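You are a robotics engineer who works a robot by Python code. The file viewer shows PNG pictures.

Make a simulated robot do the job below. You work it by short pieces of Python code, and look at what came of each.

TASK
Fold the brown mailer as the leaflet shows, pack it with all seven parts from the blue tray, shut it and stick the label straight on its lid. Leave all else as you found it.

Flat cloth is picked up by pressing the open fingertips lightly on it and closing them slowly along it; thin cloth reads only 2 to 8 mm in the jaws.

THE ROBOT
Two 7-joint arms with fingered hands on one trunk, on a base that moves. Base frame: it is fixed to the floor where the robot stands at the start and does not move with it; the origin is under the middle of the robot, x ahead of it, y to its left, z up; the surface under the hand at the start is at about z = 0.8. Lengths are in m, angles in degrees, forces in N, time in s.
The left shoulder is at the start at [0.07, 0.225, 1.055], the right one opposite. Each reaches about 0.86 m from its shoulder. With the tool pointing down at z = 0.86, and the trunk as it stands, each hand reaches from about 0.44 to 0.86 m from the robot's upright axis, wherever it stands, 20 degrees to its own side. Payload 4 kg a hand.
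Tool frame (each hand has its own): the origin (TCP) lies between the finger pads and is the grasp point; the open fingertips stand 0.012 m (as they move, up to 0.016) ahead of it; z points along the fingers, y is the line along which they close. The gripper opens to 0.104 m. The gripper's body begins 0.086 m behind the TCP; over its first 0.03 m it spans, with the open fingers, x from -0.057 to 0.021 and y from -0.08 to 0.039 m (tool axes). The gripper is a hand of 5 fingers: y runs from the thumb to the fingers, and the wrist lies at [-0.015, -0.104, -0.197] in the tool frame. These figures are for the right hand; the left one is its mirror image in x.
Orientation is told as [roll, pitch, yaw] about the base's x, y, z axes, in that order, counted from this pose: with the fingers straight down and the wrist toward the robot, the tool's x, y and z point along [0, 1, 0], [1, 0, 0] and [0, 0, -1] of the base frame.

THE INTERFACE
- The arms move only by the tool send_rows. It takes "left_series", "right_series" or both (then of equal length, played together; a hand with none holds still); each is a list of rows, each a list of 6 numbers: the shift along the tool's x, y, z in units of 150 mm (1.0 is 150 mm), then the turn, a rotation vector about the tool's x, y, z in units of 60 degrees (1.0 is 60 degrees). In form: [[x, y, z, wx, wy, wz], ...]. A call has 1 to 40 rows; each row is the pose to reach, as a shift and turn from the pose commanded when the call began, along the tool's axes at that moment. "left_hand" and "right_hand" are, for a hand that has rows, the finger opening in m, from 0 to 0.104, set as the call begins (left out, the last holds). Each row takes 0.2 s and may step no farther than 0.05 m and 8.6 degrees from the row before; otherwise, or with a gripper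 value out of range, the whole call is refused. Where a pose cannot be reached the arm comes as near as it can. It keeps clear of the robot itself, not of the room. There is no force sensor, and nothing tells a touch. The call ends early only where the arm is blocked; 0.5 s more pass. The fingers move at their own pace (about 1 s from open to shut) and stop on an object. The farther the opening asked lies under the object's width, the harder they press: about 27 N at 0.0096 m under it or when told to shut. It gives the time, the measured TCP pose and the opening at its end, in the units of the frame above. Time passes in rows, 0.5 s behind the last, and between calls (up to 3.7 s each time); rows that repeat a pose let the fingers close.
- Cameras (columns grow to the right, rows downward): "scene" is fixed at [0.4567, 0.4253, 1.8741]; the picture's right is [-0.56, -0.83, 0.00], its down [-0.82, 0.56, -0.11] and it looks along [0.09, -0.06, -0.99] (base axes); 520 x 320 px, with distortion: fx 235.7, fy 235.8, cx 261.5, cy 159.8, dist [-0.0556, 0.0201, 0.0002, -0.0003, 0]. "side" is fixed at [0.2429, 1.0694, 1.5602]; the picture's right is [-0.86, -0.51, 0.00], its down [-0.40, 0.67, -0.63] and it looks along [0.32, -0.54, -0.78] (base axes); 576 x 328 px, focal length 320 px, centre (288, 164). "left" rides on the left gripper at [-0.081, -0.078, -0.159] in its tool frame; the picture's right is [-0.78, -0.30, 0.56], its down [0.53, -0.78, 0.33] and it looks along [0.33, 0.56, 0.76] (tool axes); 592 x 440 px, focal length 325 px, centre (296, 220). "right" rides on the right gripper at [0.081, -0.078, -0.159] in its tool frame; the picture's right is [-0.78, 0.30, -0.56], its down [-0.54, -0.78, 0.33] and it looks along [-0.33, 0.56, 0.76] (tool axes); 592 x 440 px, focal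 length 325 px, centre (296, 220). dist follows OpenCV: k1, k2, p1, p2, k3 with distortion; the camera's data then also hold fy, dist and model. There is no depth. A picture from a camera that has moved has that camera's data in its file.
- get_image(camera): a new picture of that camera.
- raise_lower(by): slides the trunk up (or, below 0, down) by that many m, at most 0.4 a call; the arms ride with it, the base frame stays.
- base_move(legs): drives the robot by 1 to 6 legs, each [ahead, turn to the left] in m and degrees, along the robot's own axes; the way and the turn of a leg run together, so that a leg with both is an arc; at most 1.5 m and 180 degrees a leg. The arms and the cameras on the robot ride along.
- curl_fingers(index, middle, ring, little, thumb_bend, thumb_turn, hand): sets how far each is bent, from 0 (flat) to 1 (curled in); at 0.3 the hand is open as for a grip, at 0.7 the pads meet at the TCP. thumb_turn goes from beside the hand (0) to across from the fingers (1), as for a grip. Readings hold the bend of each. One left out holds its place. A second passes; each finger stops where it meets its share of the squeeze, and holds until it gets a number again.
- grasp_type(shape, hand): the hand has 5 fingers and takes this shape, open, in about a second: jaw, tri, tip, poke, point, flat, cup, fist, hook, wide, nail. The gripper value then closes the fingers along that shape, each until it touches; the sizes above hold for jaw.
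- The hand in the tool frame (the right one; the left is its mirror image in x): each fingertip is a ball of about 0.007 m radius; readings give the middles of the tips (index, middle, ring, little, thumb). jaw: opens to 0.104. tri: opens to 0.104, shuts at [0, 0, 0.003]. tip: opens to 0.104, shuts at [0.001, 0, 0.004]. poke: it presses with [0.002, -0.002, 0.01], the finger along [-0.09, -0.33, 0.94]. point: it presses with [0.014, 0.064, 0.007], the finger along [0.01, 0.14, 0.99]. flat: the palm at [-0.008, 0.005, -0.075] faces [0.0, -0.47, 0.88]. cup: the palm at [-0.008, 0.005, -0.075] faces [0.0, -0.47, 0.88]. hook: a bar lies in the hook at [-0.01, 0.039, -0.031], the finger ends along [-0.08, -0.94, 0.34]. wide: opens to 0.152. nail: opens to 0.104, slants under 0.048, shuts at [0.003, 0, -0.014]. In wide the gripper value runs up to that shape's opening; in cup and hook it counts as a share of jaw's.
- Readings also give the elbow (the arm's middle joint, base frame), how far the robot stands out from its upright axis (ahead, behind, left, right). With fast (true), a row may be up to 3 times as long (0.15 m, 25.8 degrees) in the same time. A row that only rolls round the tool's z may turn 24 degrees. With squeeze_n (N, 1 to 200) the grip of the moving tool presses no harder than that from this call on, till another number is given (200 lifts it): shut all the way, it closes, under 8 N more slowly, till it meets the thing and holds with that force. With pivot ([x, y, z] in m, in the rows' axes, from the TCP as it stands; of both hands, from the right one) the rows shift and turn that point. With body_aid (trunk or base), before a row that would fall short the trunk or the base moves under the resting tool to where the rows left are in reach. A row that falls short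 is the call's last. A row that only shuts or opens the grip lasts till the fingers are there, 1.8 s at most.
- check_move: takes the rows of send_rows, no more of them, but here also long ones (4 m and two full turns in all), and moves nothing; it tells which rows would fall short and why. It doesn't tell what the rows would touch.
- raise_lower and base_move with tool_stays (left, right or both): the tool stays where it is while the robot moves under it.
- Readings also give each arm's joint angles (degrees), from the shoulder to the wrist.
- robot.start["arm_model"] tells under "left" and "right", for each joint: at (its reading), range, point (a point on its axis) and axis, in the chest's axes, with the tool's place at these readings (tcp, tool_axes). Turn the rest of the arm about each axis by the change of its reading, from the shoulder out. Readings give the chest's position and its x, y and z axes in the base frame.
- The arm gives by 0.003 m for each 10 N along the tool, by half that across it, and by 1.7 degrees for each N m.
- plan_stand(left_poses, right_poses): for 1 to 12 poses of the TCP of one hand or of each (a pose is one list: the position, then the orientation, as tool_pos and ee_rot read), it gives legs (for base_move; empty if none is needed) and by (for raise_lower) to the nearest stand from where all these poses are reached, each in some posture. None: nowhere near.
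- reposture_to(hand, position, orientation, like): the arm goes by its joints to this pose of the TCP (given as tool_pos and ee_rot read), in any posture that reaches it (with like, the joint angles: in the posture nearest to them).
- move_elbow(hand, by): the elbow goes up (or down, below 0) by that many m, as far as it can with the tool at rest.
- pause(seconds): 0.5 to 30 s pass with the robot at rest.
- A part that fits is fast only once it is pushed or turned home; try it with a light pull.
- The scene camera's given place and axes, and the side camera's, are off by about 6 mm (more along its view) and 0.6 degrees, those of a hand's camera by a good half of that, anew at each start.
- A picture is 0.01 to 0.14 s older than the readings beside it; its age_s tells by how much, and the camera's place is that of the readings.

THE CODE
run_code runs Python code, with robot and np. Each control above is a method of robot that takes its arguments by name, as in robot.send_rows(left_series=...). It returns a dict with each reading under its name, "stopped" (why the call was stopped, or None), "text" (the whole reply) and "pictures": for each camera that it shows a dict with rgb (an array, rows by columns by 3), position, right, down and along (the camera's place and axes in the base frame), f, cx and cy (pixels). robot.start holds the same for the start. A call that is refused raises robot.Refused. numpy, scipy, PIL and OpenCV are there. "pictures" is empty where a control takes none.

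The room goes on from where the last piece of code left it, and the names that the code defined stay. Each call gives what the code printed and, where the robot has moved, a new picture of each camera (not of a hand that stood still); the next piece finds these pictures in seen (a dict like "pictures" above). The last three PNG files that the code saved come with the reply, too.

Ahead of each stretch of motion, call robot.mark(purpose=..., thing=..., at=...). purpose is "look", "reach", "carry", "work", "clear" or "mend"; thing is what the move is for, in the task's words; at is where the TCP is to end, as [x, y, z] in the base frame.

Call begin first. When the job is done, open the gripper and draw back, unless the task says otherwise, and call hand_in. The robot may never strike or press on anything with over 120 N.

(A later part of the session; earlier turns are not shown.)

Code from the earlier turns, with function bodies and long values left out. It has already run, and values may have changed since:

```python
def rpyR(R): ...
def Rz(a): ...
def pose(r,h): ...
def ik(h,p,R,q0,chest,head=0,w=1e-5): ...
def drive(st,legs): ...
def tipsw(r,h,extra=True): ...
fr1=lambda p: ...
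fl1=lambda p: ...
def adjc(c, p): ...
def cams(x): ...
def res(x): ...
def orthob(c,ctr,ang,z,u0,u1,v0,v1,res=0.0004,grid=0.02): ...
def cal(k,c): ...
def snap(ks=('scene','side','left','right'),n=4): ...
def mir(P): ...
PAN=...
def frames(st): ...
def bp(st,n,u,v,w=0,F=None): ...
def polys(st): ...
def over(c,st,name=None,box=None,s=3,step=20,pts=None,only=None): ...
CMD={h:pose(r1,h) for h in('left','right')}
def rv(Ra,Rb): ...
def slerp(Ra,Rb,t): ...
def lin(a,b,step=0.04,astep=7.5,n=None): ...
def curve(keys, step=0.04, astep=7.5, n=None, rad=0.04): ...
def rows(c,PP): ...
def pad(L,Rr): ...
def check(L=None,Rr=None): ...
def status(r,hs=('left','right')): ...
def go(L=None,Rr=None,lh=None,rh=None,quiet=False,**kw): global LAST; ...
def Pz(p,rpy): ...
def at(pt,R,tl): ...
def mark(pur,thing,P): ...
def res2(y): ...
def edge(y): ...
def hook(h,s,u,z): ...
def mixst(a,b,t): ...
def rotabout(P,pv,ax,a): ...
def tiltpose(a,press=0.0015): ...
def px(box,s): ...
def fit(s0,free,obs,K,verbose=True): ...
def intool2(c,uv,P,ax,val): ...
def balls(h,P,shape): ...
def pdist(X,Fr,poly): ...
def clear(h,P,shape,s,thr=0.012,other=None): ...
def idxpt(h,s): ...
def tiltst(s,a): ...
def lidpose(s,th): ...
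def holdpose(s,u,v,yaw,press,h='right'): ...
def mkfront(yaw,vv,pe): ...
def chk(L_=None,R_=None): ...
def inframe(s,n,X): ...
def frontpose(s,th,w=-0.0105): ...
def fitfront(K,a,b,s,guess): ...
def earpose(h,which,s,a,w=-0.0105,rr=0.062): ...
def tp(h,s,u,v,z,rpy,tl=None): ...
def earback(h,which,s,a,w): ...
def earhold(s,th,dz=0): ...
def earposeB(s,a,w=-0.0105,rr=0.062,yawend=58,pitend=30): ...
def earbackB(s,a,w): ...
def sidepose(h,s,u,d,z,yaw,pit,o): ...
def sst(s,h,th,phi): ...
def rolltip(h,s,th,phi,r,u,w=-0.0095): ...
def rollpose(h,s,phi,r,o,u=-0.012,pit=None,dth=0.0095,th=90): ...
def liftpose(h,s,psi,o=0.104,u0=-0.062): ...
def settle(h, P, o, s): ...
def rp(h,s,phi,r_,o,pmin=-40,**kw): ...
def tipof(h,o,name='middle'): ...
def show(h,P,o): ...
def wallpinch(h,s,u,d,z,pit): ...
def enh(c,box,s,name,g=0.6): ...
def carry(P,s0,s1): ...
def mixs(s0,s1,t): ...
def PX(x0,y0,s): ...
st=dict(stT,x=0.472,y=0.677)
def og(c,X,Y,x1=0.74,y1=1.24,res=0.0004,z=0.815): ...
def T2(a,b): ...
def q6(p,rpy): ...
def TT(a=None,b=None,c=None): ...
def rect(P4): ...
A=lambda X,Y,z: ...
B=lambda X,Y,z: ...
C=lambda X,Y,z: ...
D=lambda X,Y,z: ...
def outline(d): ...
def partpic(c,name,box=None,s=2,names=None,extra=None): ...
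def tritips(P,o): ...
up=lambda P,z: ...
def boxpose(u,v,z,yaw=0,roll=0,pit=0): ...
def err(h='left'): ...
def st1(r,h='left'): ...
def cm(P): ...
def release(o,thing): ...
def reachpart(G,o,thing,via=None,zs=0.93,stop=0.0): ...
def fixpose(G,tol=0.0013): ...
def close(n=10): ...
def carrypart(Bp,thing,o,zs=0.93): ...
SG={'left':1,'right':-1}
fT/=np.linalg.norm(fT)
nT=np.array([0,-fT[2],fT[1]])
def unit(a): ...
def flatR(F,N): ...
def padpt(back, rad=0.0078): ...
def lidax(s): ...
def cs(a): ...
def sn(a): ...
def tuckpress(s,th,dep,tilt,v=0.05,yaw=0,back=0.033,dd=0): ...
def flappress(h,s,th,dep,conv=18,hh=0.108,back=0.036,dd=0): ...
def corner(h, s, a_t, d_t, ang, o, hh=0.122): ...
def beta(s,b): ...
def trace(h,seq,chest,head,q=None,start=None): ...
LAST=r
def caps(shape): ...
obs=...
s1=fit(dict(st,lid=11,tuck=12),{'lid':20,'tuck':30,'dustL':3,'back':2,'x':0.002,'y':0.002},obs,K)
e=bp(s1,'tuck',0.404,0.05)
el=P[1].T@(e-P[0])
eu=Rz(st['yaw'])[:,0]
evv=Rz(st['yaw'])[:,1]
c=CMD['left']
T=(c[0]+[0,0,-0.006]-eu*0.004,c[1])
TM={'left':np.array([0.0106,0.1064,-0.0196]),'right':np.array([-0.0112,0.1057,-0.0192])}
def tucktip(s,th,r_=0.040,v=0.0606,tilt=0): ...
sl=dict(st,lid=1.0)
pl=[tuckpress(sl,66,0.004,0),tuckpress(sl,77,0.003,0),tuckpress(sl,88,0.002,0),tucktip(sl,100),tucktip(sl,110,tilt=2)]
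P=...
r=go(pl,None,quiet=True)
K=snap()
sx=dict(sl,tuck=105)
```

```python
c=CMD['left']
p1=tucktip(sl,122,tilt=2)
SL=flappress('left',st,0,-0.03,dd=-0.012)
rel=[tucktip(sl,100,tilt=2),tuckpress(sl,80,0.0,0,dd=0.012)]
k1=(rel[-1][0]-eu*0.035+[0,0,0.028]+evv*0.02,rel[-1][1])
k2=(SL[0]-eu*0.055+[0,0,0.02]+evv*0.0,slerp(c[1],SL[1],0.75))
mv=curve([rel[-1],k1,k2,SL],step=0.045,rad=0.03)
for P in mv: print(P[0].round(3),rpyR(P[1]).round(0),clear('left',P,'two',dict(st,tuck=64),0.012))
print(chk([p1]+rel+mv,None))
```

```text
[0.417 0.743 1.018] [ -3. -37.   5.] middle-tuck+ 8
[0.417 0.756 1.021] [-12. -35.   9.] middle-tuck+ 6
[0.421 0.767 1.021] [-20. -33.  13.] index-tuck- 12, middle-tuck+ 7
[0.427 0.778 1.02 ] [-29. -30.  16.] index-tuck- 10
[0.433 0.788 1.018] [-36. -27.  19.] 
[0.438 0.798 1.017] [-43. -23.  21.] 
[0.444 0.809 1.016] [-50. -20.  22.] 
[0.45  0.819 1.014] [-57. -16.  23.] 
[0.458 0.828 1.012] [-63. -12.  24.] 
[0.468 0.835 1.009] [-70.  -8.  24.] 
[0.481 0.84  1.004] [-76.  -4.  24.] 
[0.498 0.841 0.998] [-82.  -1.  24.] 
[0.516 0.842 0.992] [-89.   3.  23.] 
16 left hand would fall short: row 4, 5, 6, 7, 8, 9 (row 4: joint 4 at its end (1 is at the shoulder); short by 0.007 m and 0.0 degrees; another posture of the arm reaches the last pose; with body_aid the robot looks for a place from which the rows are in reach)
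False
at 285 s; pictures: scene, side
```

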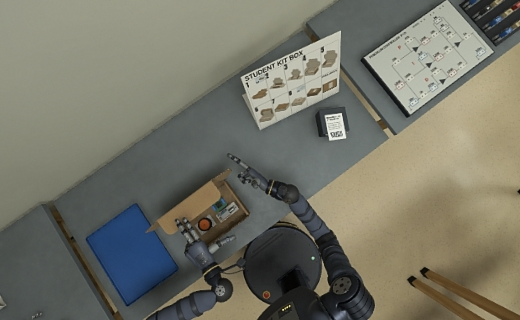

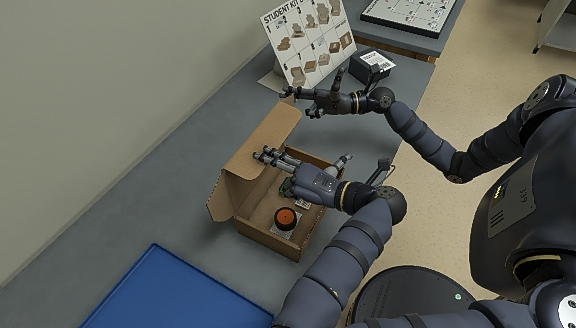

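```python
rel=[tucktip(sl,100,tilt=2),tuckpress(sl,76,0.0,0,dd=0.002),tuckpress(sl,56,-0.008,0,dd=0.008)]
k1=(rel[-1][0]+evv*0.075+[0,0,0.008],slerp(rel[-1][1],SL[1],0.42))
k2=(SL[0]-eu*0.022+[0,0,0.022],slerp(rel[-1][1],SL[1],0.8))
mv=curve([rel[-1],k1,k2,SL],step=0.045,rad=0.03)
for P in mv: print(P[0].round(3),rpyR(P[1]).round(0),clear('left',P,'two',dict(st,tuck=60),0.012))
ok=chk([p1]+rel+mv,None)
if ok:
    mark('work','tuck flap of the lid',p1)
    r=go([p1],None,quiet=True);status(r,('left',))
    K8=snap(('right','side'),2)
    mark('reach','left dust flap',SL)
    r=go(rel+mv,None);print(r['left_elbow'])
    K=snap()
    sx=dict(st,tuck=64)
    over(K8['right'],dict(sl,tuck=110),'c.png',(0,180,400,440),2)
    over(K['right'],sx,'a.png',(0,180,400,440),3)
    over(K['left'],sx,'b.png',(0,0,592,440),2)
```

```text
[0.46  0.739 1.032] [ -9. -36.   7.] middle-tuck- 8
[0.46  0.753 1.034] [-17. -34.  11.] middle-tuck- 6
[0.459 0.767 1.035] [-25. -32.  14.] middle-tuck- 11
[0.459 0.78  1.036] [-32. -29.  17.] 
[0.46  0.792 1.036] [-39. -26.  20.] 
[0.464 0.803 1.034] [-46. -22.  22.] 
[0.469 0.813 1.031] [-52. -19.  23.] 
[0.476 0.821 1.026] [-59. -15.  24.] 
[0.483 0.829 1.021] [-65. -12.  24.] 
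[0.491 0.835 1.015] [-71.  -8.  25.] 
[0.499 0.84  1.008] [-77.  -4.  24.] 
[0.507 0.842 1.   ] [-83.  -1.  24.] 
[0.516 0.842 0.992] [-89.   3.  23.] 
17 every row is in reach
l tcp [0.4515 0.7229 0.9628] [-0.4, -36.9, 3.1] err mm [ 0.7 -2.1  2.4] deg [-0.3 -1.3 -0.1] gap 0.1705 q [83.5, 35.9, -102.3, 135.2, 2.3, -98.1, 100.5] 
   tips [[-0.0106, 0.1003, -0.0284], [0.0114, 0.1095, -0.0235], [0.0254, -0.0103, -0.062], [0.0357, -0.0096, -0.0666], [-0.107, -0.0475, -0.0899]]
t 286.0 stopped None chest [-0.0545, 0.6138, 1.138]
l tcp [0.5149 0.8391 0.9894] [-89.2, 3.2, 22.4] err mm [-0.9 -2.9 -2.3] deg [-0.3  0.  -0.3] gap 0.1687 q [26.7, 63.6, -41.2, 110.7, -15.7, -2.5, 171.7] 
   tips [[-0.0124, 0.0956, -0.0251], [0.0111, 0.1061, -0.0198], [0.0254, -0.0103, -0.062], [0.0357, -0.0096, -0.0666], [-0.107, -0.0475, -0.0899]]
r tcp [0.5328 0.5182 0.991 ] [88.8, 3.1, -16.7] err mm [-0.1  2.7 -0.7] deg [-0.1  0.1 -0. ] gap 0.1687 q [10.9, 12.2, 1.2, 114.2, 56.1, -46.2, 58.5] 
   tips [[0.012, 0.0988, -0.0266], [-0.0112, 0.1057, -0.0192], [-0.0239, -0.0087, -0.0631], [-0.0354, -0.0102, -0.0667], [0.1074, -0.0459, -0.0898]]
t 289.7 stopped None chest [-0.0542, 0.615, 1.1387]
[0.0744, 1.1384, 1.0021]
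at 290 s; pictures: scene, left, side, c.png, a.png, b.png
```

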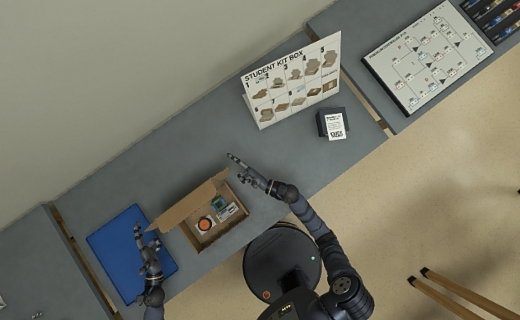

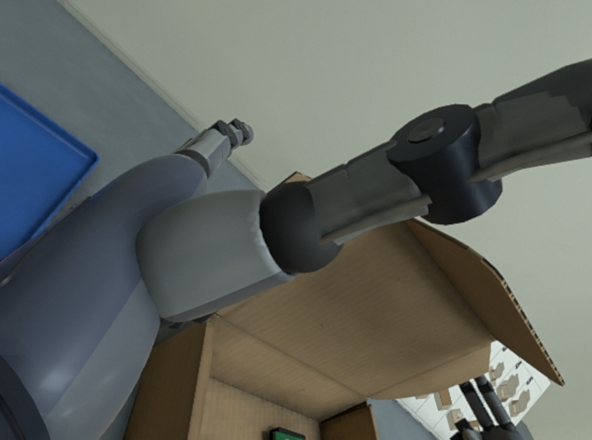

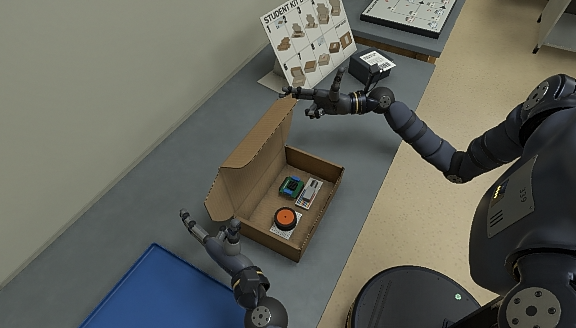

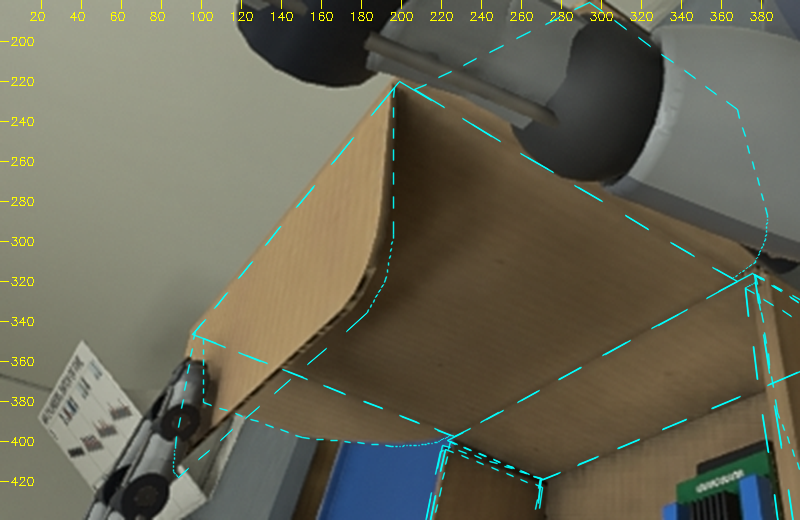

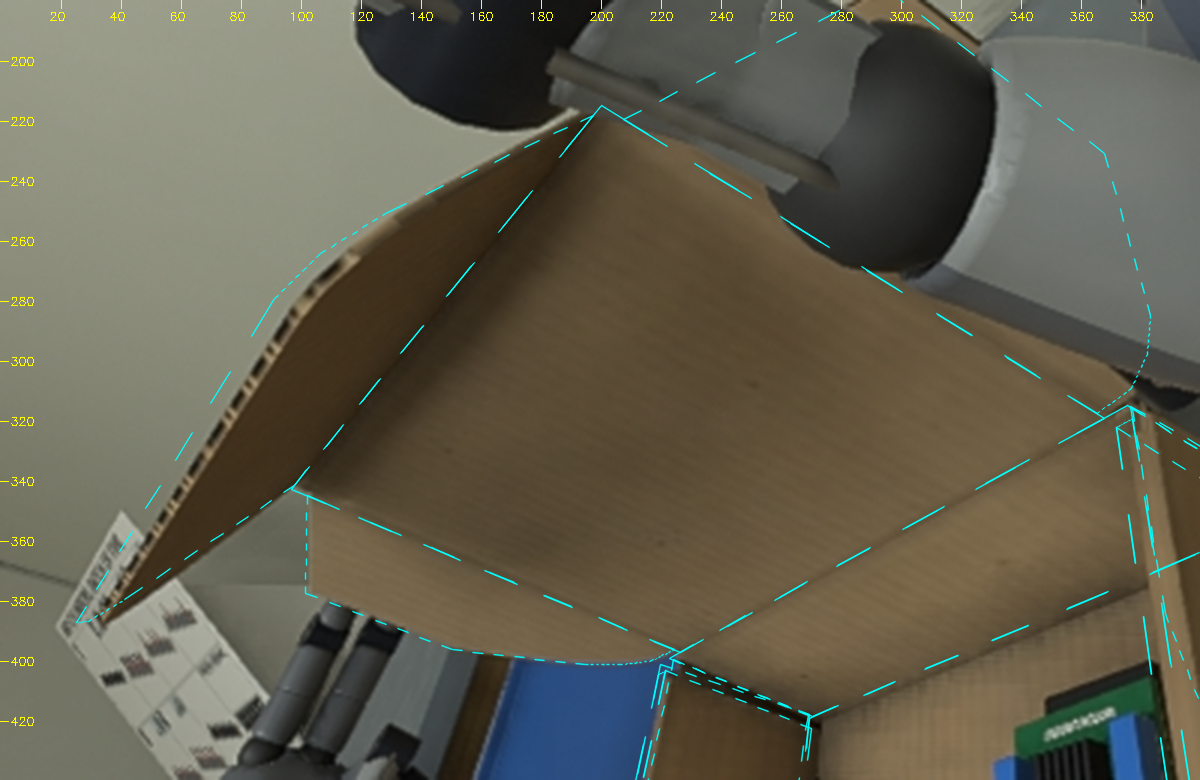

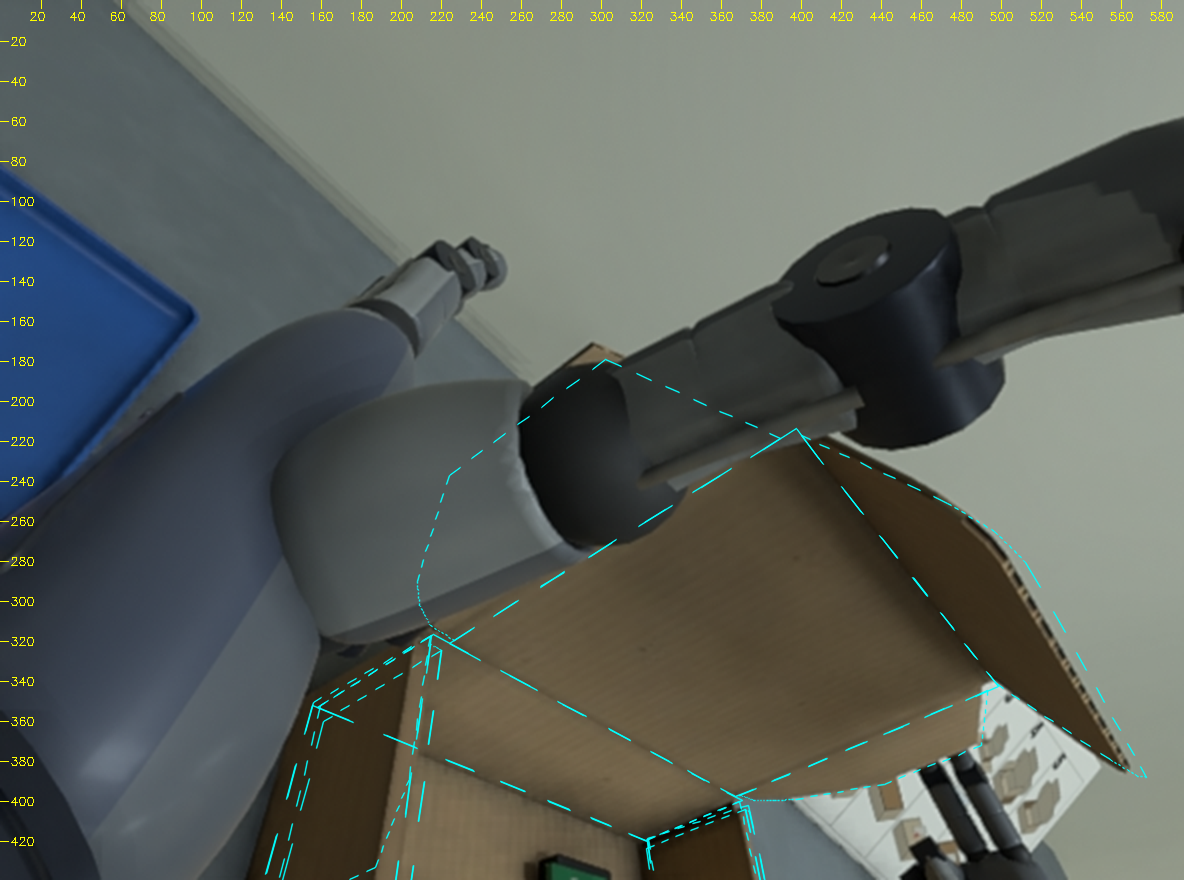

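```python
st.update(tuck=66,lid=0.0,y=0.6765)
ks=[(0,-0.006,-0.006),(4,0.001,0.003),(12,0.003,0.010),(26,0.003,0.012)]
pl=[flappress('left',st,th,dep,dd=dd) for th,dep,dd in ks]
pr=[flappress('right',st,th,dep,dd=dd) for th,dep,dd in ks]
fl_=[flappress('left',st,th,0.002) for th in(45,62,78,92,100)];fr_=[flappress('right',st,th,0.002) for th in(45,62,78,92,100)]
chk(pl+fl_,pr+fr_)
if chk(pl,pr):
    mark('work','dust flaps',pl[-1])
    r=go(pl,pr)
    K=snap()
    sx=dict(st,dustL=28,dustR=28,lid=5)
    over(K['scene'],sx,'a.png',(120,130,280,270),6)
    over(K['side'],sx,'c.png',(170,50,400,300),4)
```

```text
9 every row is in reach
4 every row is in reach
l tcp [0.4649 0.8001 0.9926] [-88.8, 3.1, 23.2] err mm [ 0.5 -0.2 -1.7] deg [0.1 0.3 0.5] gap 0.1697 q [12.5, 60.6, -29.7, 123.6, 0.6, -12.6, 149.1] 
   tips [[-0.0126, 0.0984, -0.0265], [0.0107, 0.1052, -0.0192], [0.0254, -0.0103, -0.062], [0.0357, -0.0096, -0.0666], [-0.107, -0.0475, -0.0899]]
r tcp [0.4778 0.5504 0.9933] [88.8, 3.2, -17.5] err mm [ 0.4 -2.2 -1. ] deg [-0.1  0.4 -0.8] gap 0.1702 q [3.1, 12.9, -4.5, 125.9, 44.3, -43.5, 69.9] 
   tips [[0.0129, 0.1033, -0.0358], [-0.0105, 0.1094, -0.0223], [-0.0239, -0.0087, -0.0631], [-0.0354, -0.0102, -0.0667], [0.1074, -0.0459, -0.0898]]
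t 290.9 stopped None chest [-0.0543, 0.6149, 1.1391]
at 291 s; pictures: scene, right, left, side, a.png, c.png
```

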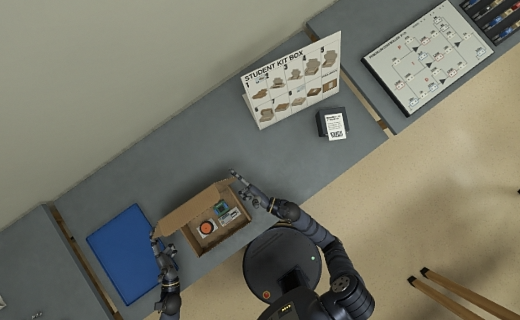

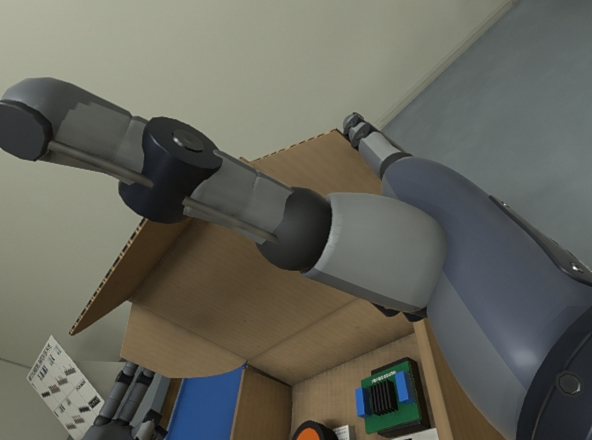

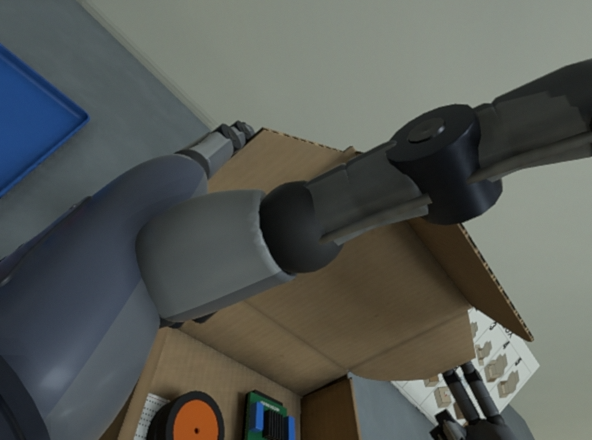

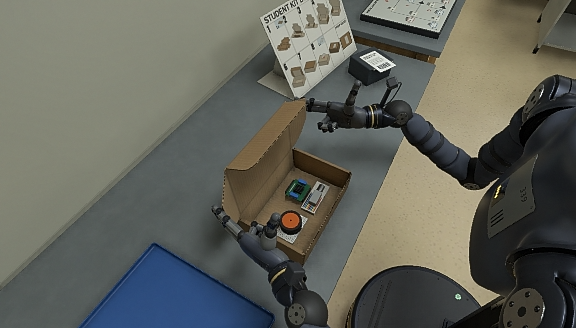

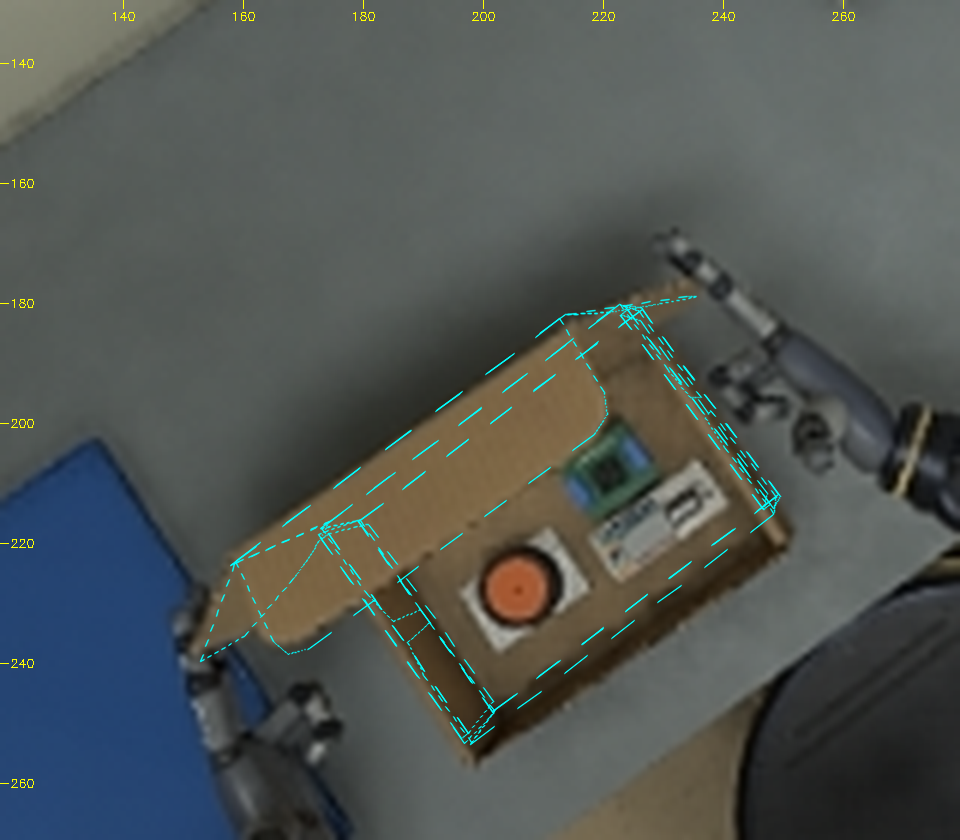

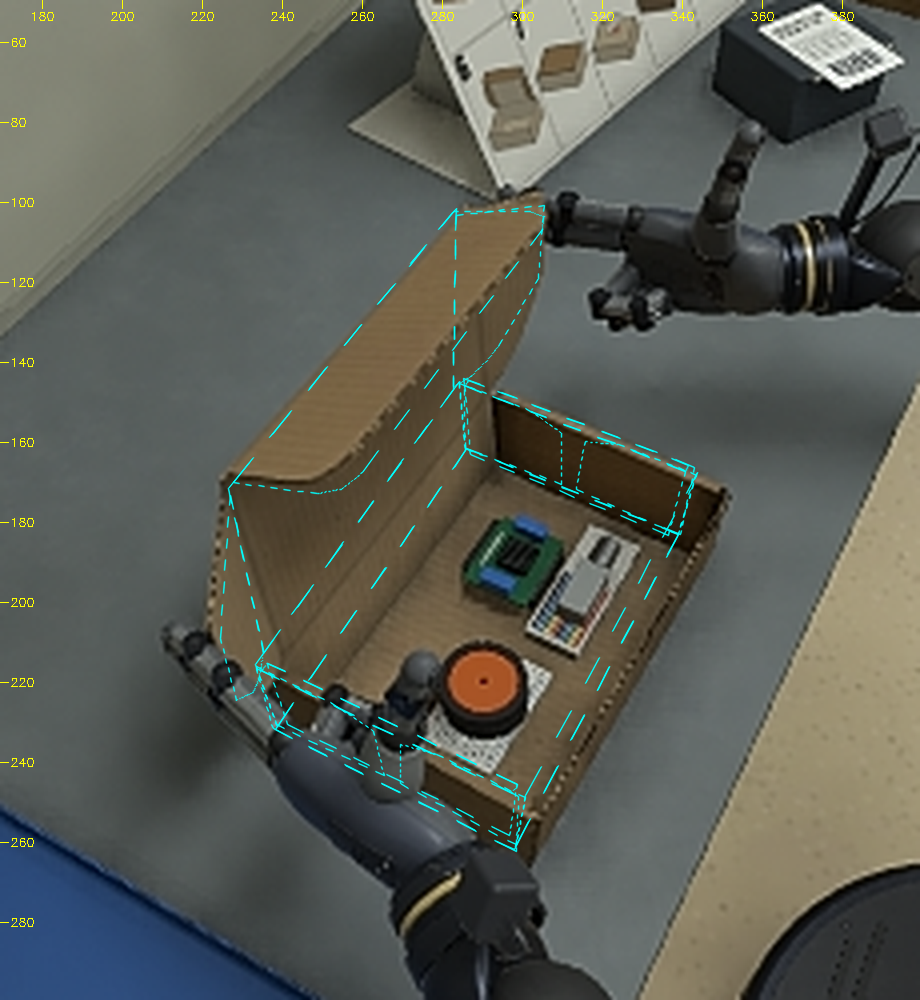

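```python
K9=K
obs=[('side','front',-0.164,0.13,(304,253)),('side','front',-0.164,-0.13,(351,172.5)),('side','lid',0.331,0.121,(225.5,169)),
     ('right','dustR',0.301,-0.19,(335,129.5)),('right','lid',0.331,0.121,(129,301)),('right','dustL',0.301,0.19,(120,357)),('right','lid',0.163,0.121,(246,362)),
     ('left','dustL',0.301,0.19,(265,130)),('left','lid',0.331,-0.121,(470,306)),('left','dustR',0.301,-0.19,(474,357)),('left','lid',0.163,-0.121,(350,372)),('left','lid',0.331,0.121,(355,151)),('right','lid',0.331,-0.121,(246,161)),
     ('right','base',0.0865,0.1265,(292,386)),('left','base',0.0865,-0.1265,(301,394))]
s1=fit(dict(st,x=st['x']-0.018,dustL=15,dustR=6),{'x':0.02,'y':0.01,'yaw':3,'lid':10,'dustL':20,'dustR':20,'back':2},obs,K)
over(K['right'],s1,'a.png',(0,80,500,440),2.4)
over(K['left'],s1,'b.png',(92,80,592,440),2.4)
over(K['scene'],s1,'c.png',(120,130,280,270),6)
for h,n,sg in(('left','dustL',1),('right','dustR',-1)):
    P=pose(LAST,h);e=bp(s1,n,0.271,sg*0.1915);el=P[1].T@(e-P[0]);print(h,'edge in finger coords',0.0721-el@fT,el@nT+0.079)
```

```text
{'x': 0.4535, 'y': 0.6777, 'yaw': 0.5, 'lid': -2.8, 'dustL': 25.2, 'dustR': 12.0, 'back': 87.9} res [1.  0.4 1.3 1.6 1.6 1.9 0.5 0.7 1.9 1.1 1.5 1.1 3.9 1.4 0.6]
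left edge in finger coords 0.03386303630808212 0.004108230482575595
right edge in finger coords 0.035796715557145004 -0.00034482460076246113
at 291 s; pictures: a.png, b.png, c.png
```

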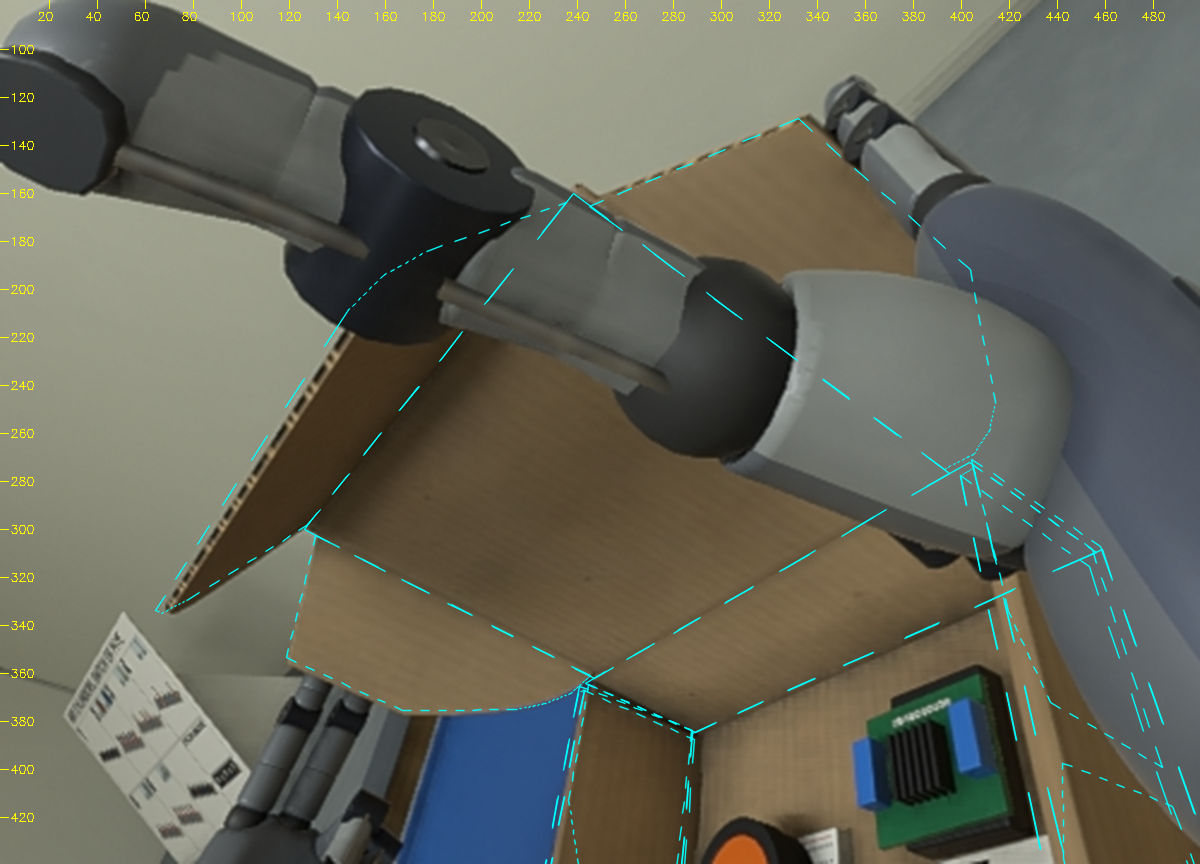

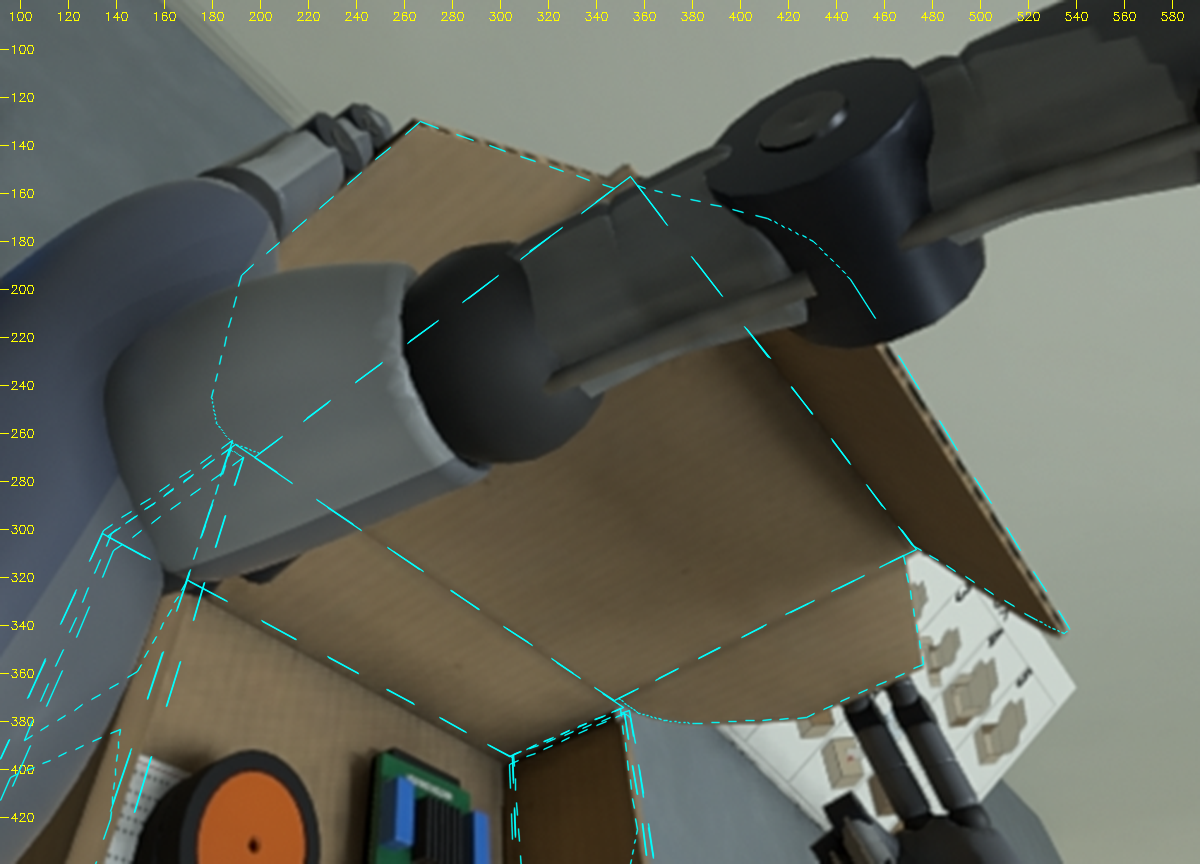

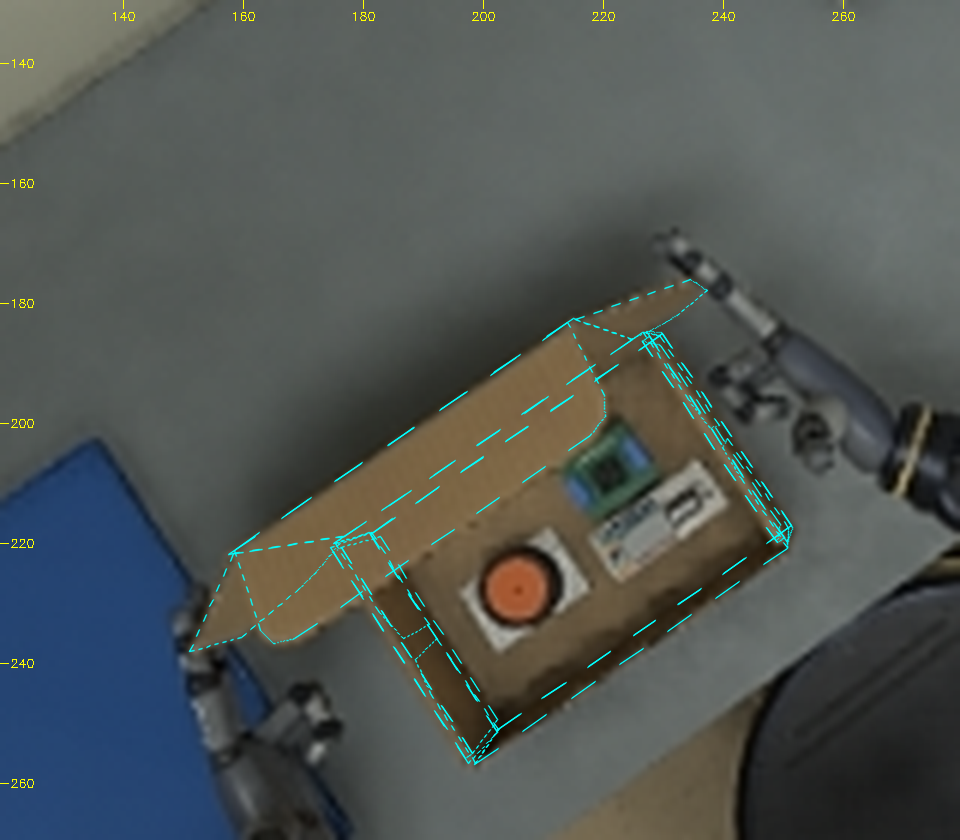

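```python
st.update(x=s1['x'],y=0.677,yaw=1.5,back=87.5,lid=-1.0,dustL=25,dustR=12)
def flaptip(h,s,th,r_=0.035,conv=18,hh=0.097,dep=0.003):
    sg=SG[h];n='dustL' if sg>0 else 'dustR';s2=dict(s);s2[n]=th
    eh,ev,ed=lidax(s);p=bp(s2,n,0.163+hh,sg*(0.121+r_),-0.0115+dep)
    F=-ed*cs(conv)-sg*ev*sn(conv)
    return at(p,flatR(F,-sg*ev),TM[h])
PP={}
for h in('left','right'):
    PP[h]=[flappress(h,st,th,0.003,back=0.035) for th in(34,48,61,73)]+[flaptip(h,st,th) for th in(87,101)]
    print(h,CMD[h][0].round(4))
    for P,th in zip(PP[h],(34,48,61,73,87,101)): print(P[0].round(4),rpyR(P[1]).round(1),clear(h,P,'two',dict(st,dustL=th,dustR=th),0.01))
if chk(PP['left'],PP['right']):
    mark('work','dust flaps',PP['left'][-1])
    r=go(PP['left'],PP['right'])
    K=snap()
    sx=dict(st,dustL=99,dustR=99)
    over(K['right'],sx,'a.png',(0,40,500,440),2.4)
    over(K['left'],sx,'b.png',(92,40,592,440),2.4)
    over(K['side'],sx,'c.png',(170,50,400,300),4)
```

```text
left [0.4644 0.8003 0.9943]
[0.4525 0.7969 0.995 ] [-88.8   3.3  21.2] index-dustL- -3, middle-dustL- -4
[0.4402 0.7863 0.9958] [-88.8   3.3  21.2] index-dustL- -2, middle-dustL- -4
[0.4313 0.7739 0.9963] [-88.8   3.3  21.2] index-dustL- -2, middle-dustL- -3
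[0.4255 0.761  0.9967] [-88.8   3.3  21.2] index-dustL- -2, middle-dustL- -7
[0.42   0.7532 0.9966] [-88.8   3.3  21.2] index-dustL- 0, middle-dustL- -7
[0.4188 0.7445 0.9967] [-88.8   3.3  21.2] index-dustL- 3, middle-dustL- -6
right [0.4774 0.5526 0.9943]
[0.4588 0.5572 0.995 ] [ 88.8   3.3 -18.2] index-dustR- -3, middle-dustR- -4
[0.446  0.5672 0.9958] [ 88.8   3.3 -18.2] index-dustR- -2, middle-dustR- -4
[0.4364 0.579  0.9963] [ 88.8   3.3 -18.2] index-dustR- -2, middle-dustR- -3
[0.43   0.5917 0.9967] [ 88.8   3.3 -18.2] index-dustR- -2, middle-dustR- -7
[0.4247 0.5985 0.9972] [ 88.8   3.3 -18.2] index-dustR- 1, middle-dustR- -6
[0.423  0.6071 0.9973] [ 88.8   3.3 -18.2] index-dustR- 3, middle-dustR- -5
6 every row is in reach
l tcp [0.4177 0.7452 0.9963] [-88.6, 3.1, 21.8] err mm [-1.1  0.7 -0.4] deg [ 0.3 -0.1  0.6] gap 0.1701 q [7.3, 54.9, -29.3, 133.8, 0.0, -22.1, 142.1] 
   tips [[-0.0126, 0.0993, -0.0275], [0.0096, 0.102, -0.0149], [0.0254, -0.0103, -0.062], [0.0357, -0.0096, -0.0666], [-0.107, -0.0475, -0.0899]]
r tcp [0.4236 0.6069 0.9961] [88.8, 3.7, -18.4] err mm [ 0.6 -0.2 -1.2] deg [ 0.1  0.4 -0.2] gap 0.1677 q [-2.7, 11.6, -16.8, 135.2, 22.0, -41.8, 85.3] 
   tips [[0.0165, 0.1004, -0.0291], [-0.0109, 0.1059, -0.0193], [-0.0239, -0.0087, -0.0631], [-0.0354, -0.0102, -0.0667], [0.1074, -0.0459, -0.0898]]
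t 293.3 stopped None chest [-0.0534, 0.6149, 1.1394]
at 294 s; pictures: scene, right, left, side, a.png, b.png, c.png
```

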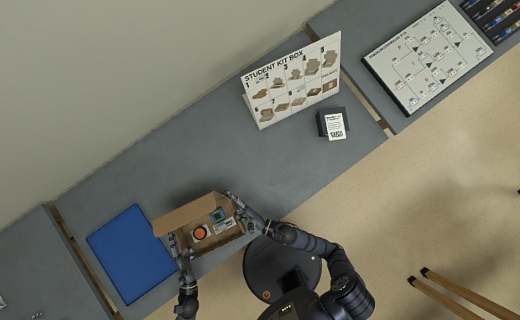

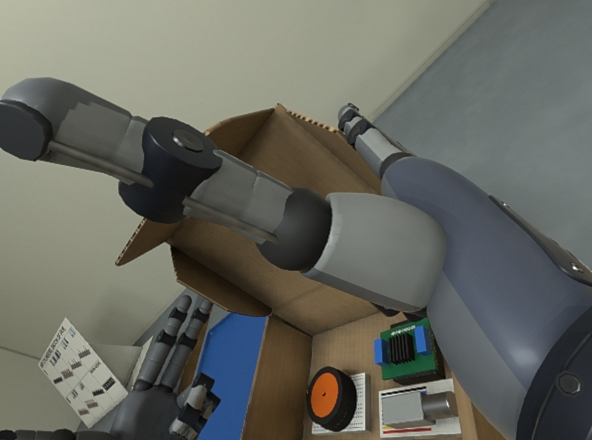

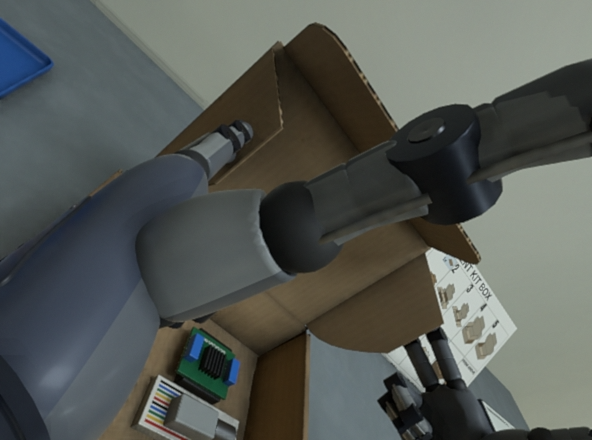

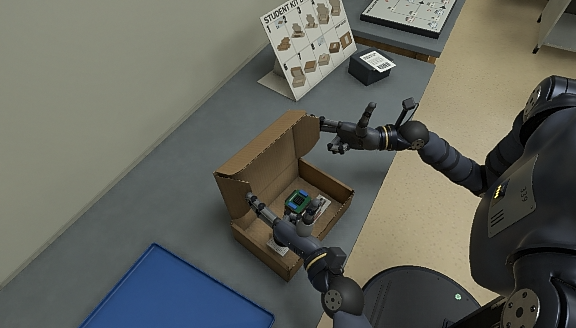

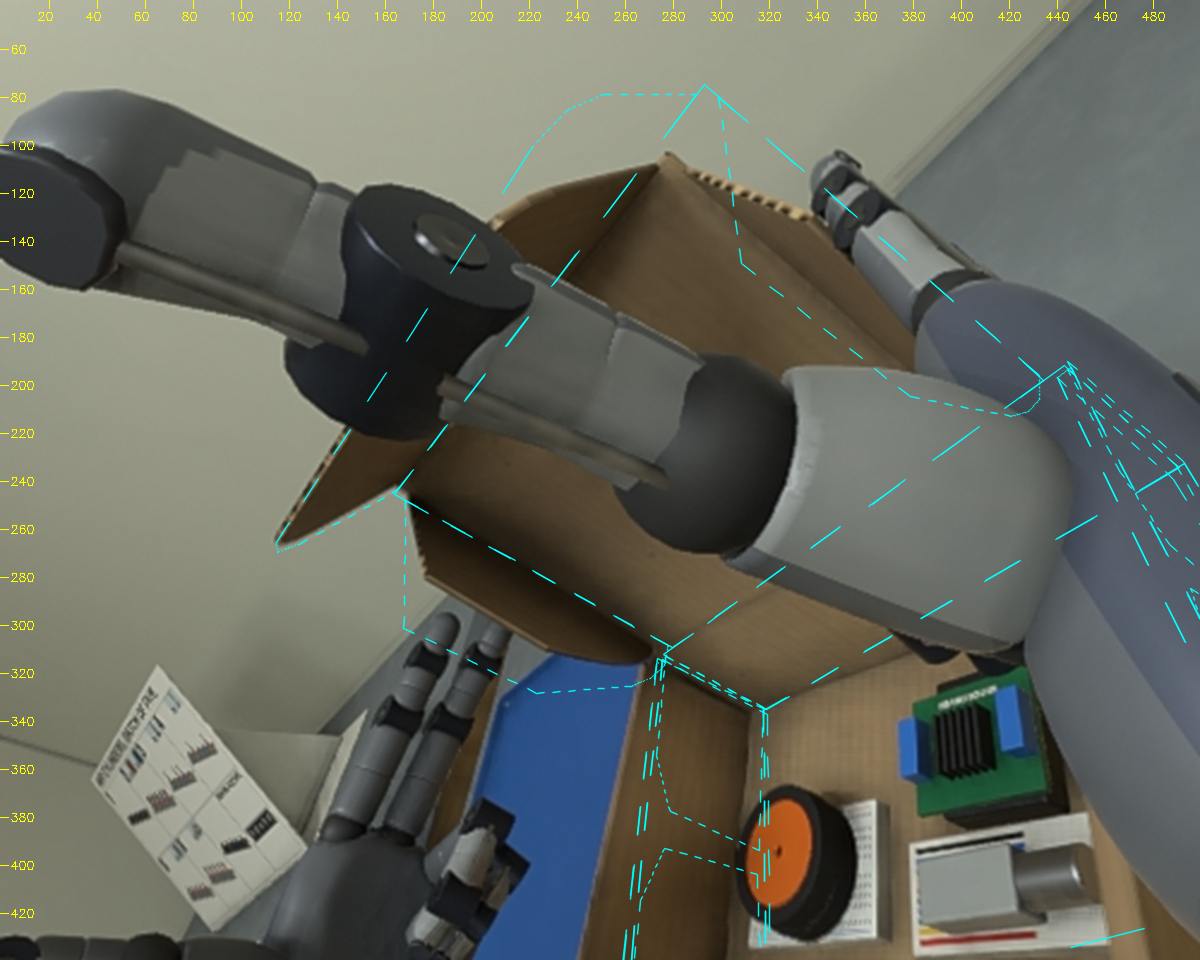

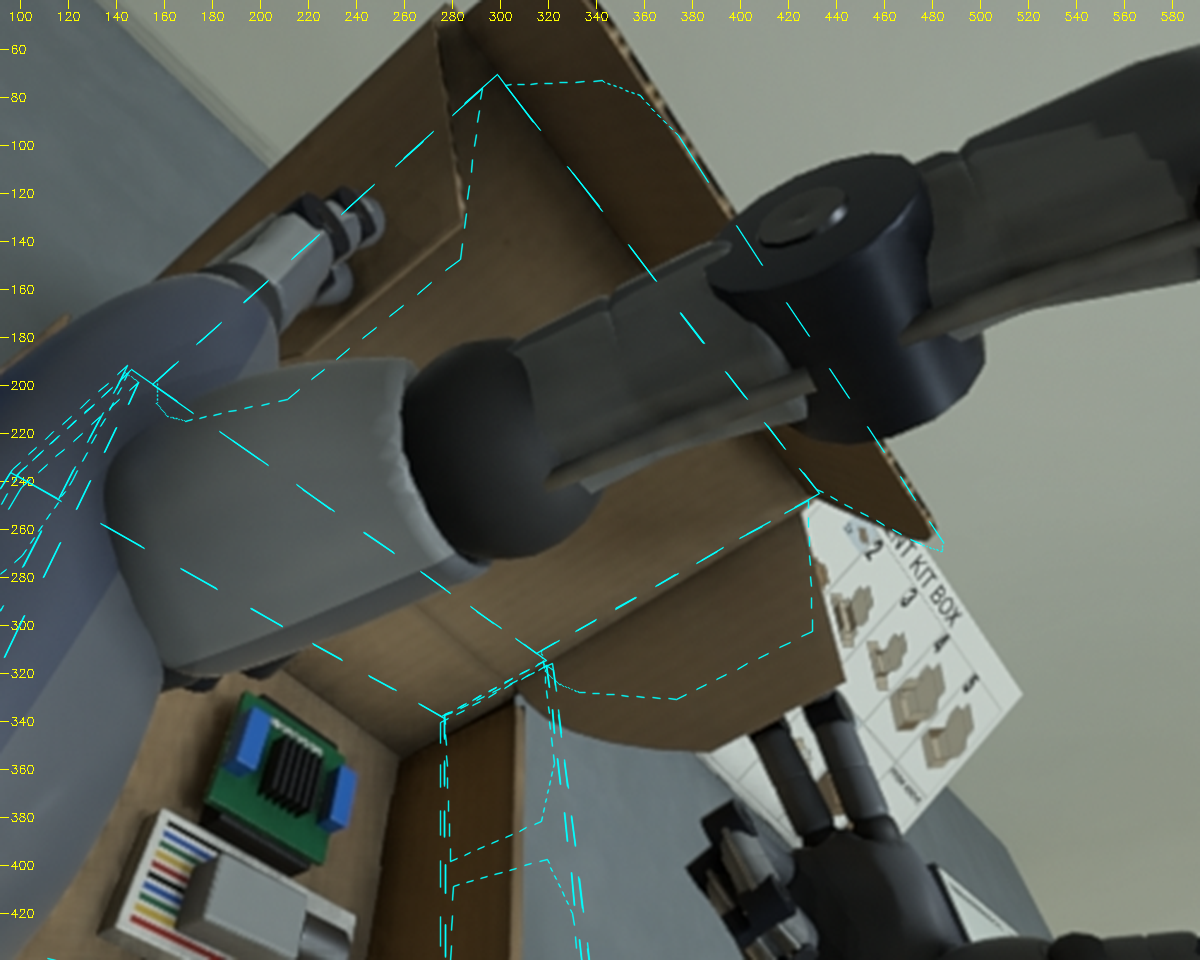

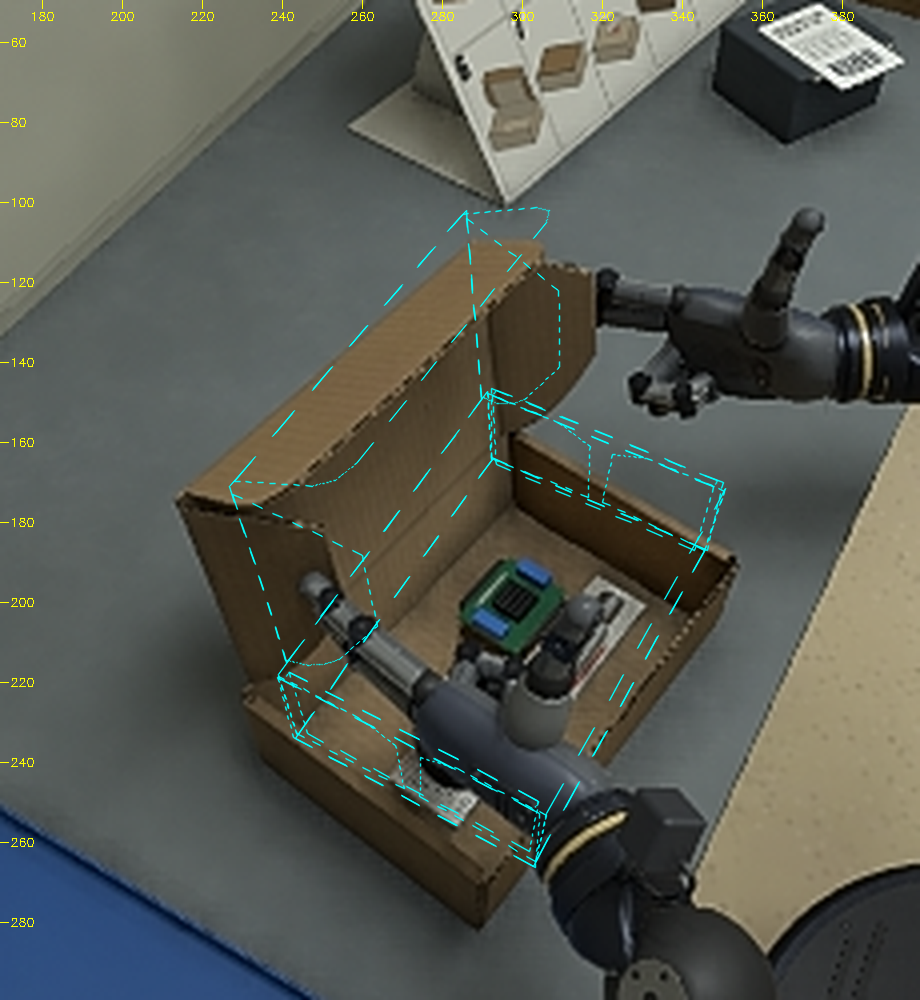

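```python
K10=K
g24=lambda x0,y0,a,b:(x0+a/2.4-0.5,y0+b/2.4-0.5)
gs4=lambda a,b:(170+a/4-0.5,50+b/4-0.5)
obs=[('side','front',-0.164,-0.13,gs4(737,565)),('side','base',-0.0865,0.1325,gs4(482,927)),('side','lid',0.331,0.121,gs4(180,498)),('side','dustR',0.301,-0.19,gs4(596,273)),('side','dustR',0.236,-0.19,gs4(596,352)),('side','dustL',0.301,0.19,gs4(322,525)),
     ('right','lid',0.331,-0.121,g24(0,40,664,158)),('right','lid',0.331,0.121,g24(0,40,398,488)),('right','dustL',0.301,0.19,g24(0,40,426,574)),('right','dustR',0.301,-0.19,g24(0,40,808,221)),('right','base',0.0865,0.1265,g24(0,40,752,714)),
     ('left','dustL',0.301,0.19,g24(92,40,465,224)),('left','dustR',0.301,-0.19,g24(92,40,846,680)),('left','lid',0.163,-0.121,g24(92,40,516,690)),('left','base',0.0865,-0.1265,g24(92,40,400,756)),('left','dustR',0.325,-0.121,g24(92,40,800,512))]
s1=fit(dict(st,x=0.44,y=0.72,yaw=-9,dustL=125,dustR=65),{'x':0.02,'y':0.03,'yaw':10,'lid':10,'dustL':20,'dustR':20,'back':2},obs,K)
over(K['right'],s1,'a.png',(0,40,500,440),2.4)
over(K['left'],s1,'b.png',(92,0,592,440),2.4)
over(K['side'],s1,'c.png',(170,50,400,300),4)
for h in('left','right'):
    P=pose(LAST,h);T=np.array(LAST[h+'_fingertips'])@P[1].T+P[0]
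    print(h,[inframe(s1,'dustL' if h=='left' else 'dustR',t) for t in T[:2]],clear(h,P,'two',s1,0.02))
print(np.array([bp(s1,'base',a,b) for a,b in PAN['base'][3]]).round(3))
```

```text
{'x': 0.4403, 'y': 0.7131, 'yaw': -7.5, 'lid': -0.9, 'dustL': 127.7, 'dustR': 52.0, 'back': 84.3} res [1.2 1.  0.5 0.4 0.7 1.6 0.2 0.6 0.2 1.7 1.3 1.5 0.8 1.7 1.4 0.8]
left [array([ 0.2798,  0.1811, -0.0218]), array([ 0.2582,  0.1794, -0.0081])] index-dustL- 10, middle-dustL- -1
right [array([ 0.2874, -0.1553, -0.0161]), array([ 0.2603, -0.1434, -0.0148])] middle-lid+ 16, index-dustR- -6, middle-dustR- -8
[[0.337 0.593 0.805]
 [0.509 0.57  0.805]
 [0.543 0.833 0.805]
 [0.372 0.856 0.805]]
at 294 s; pictures: a.png, b.png, c.png
```

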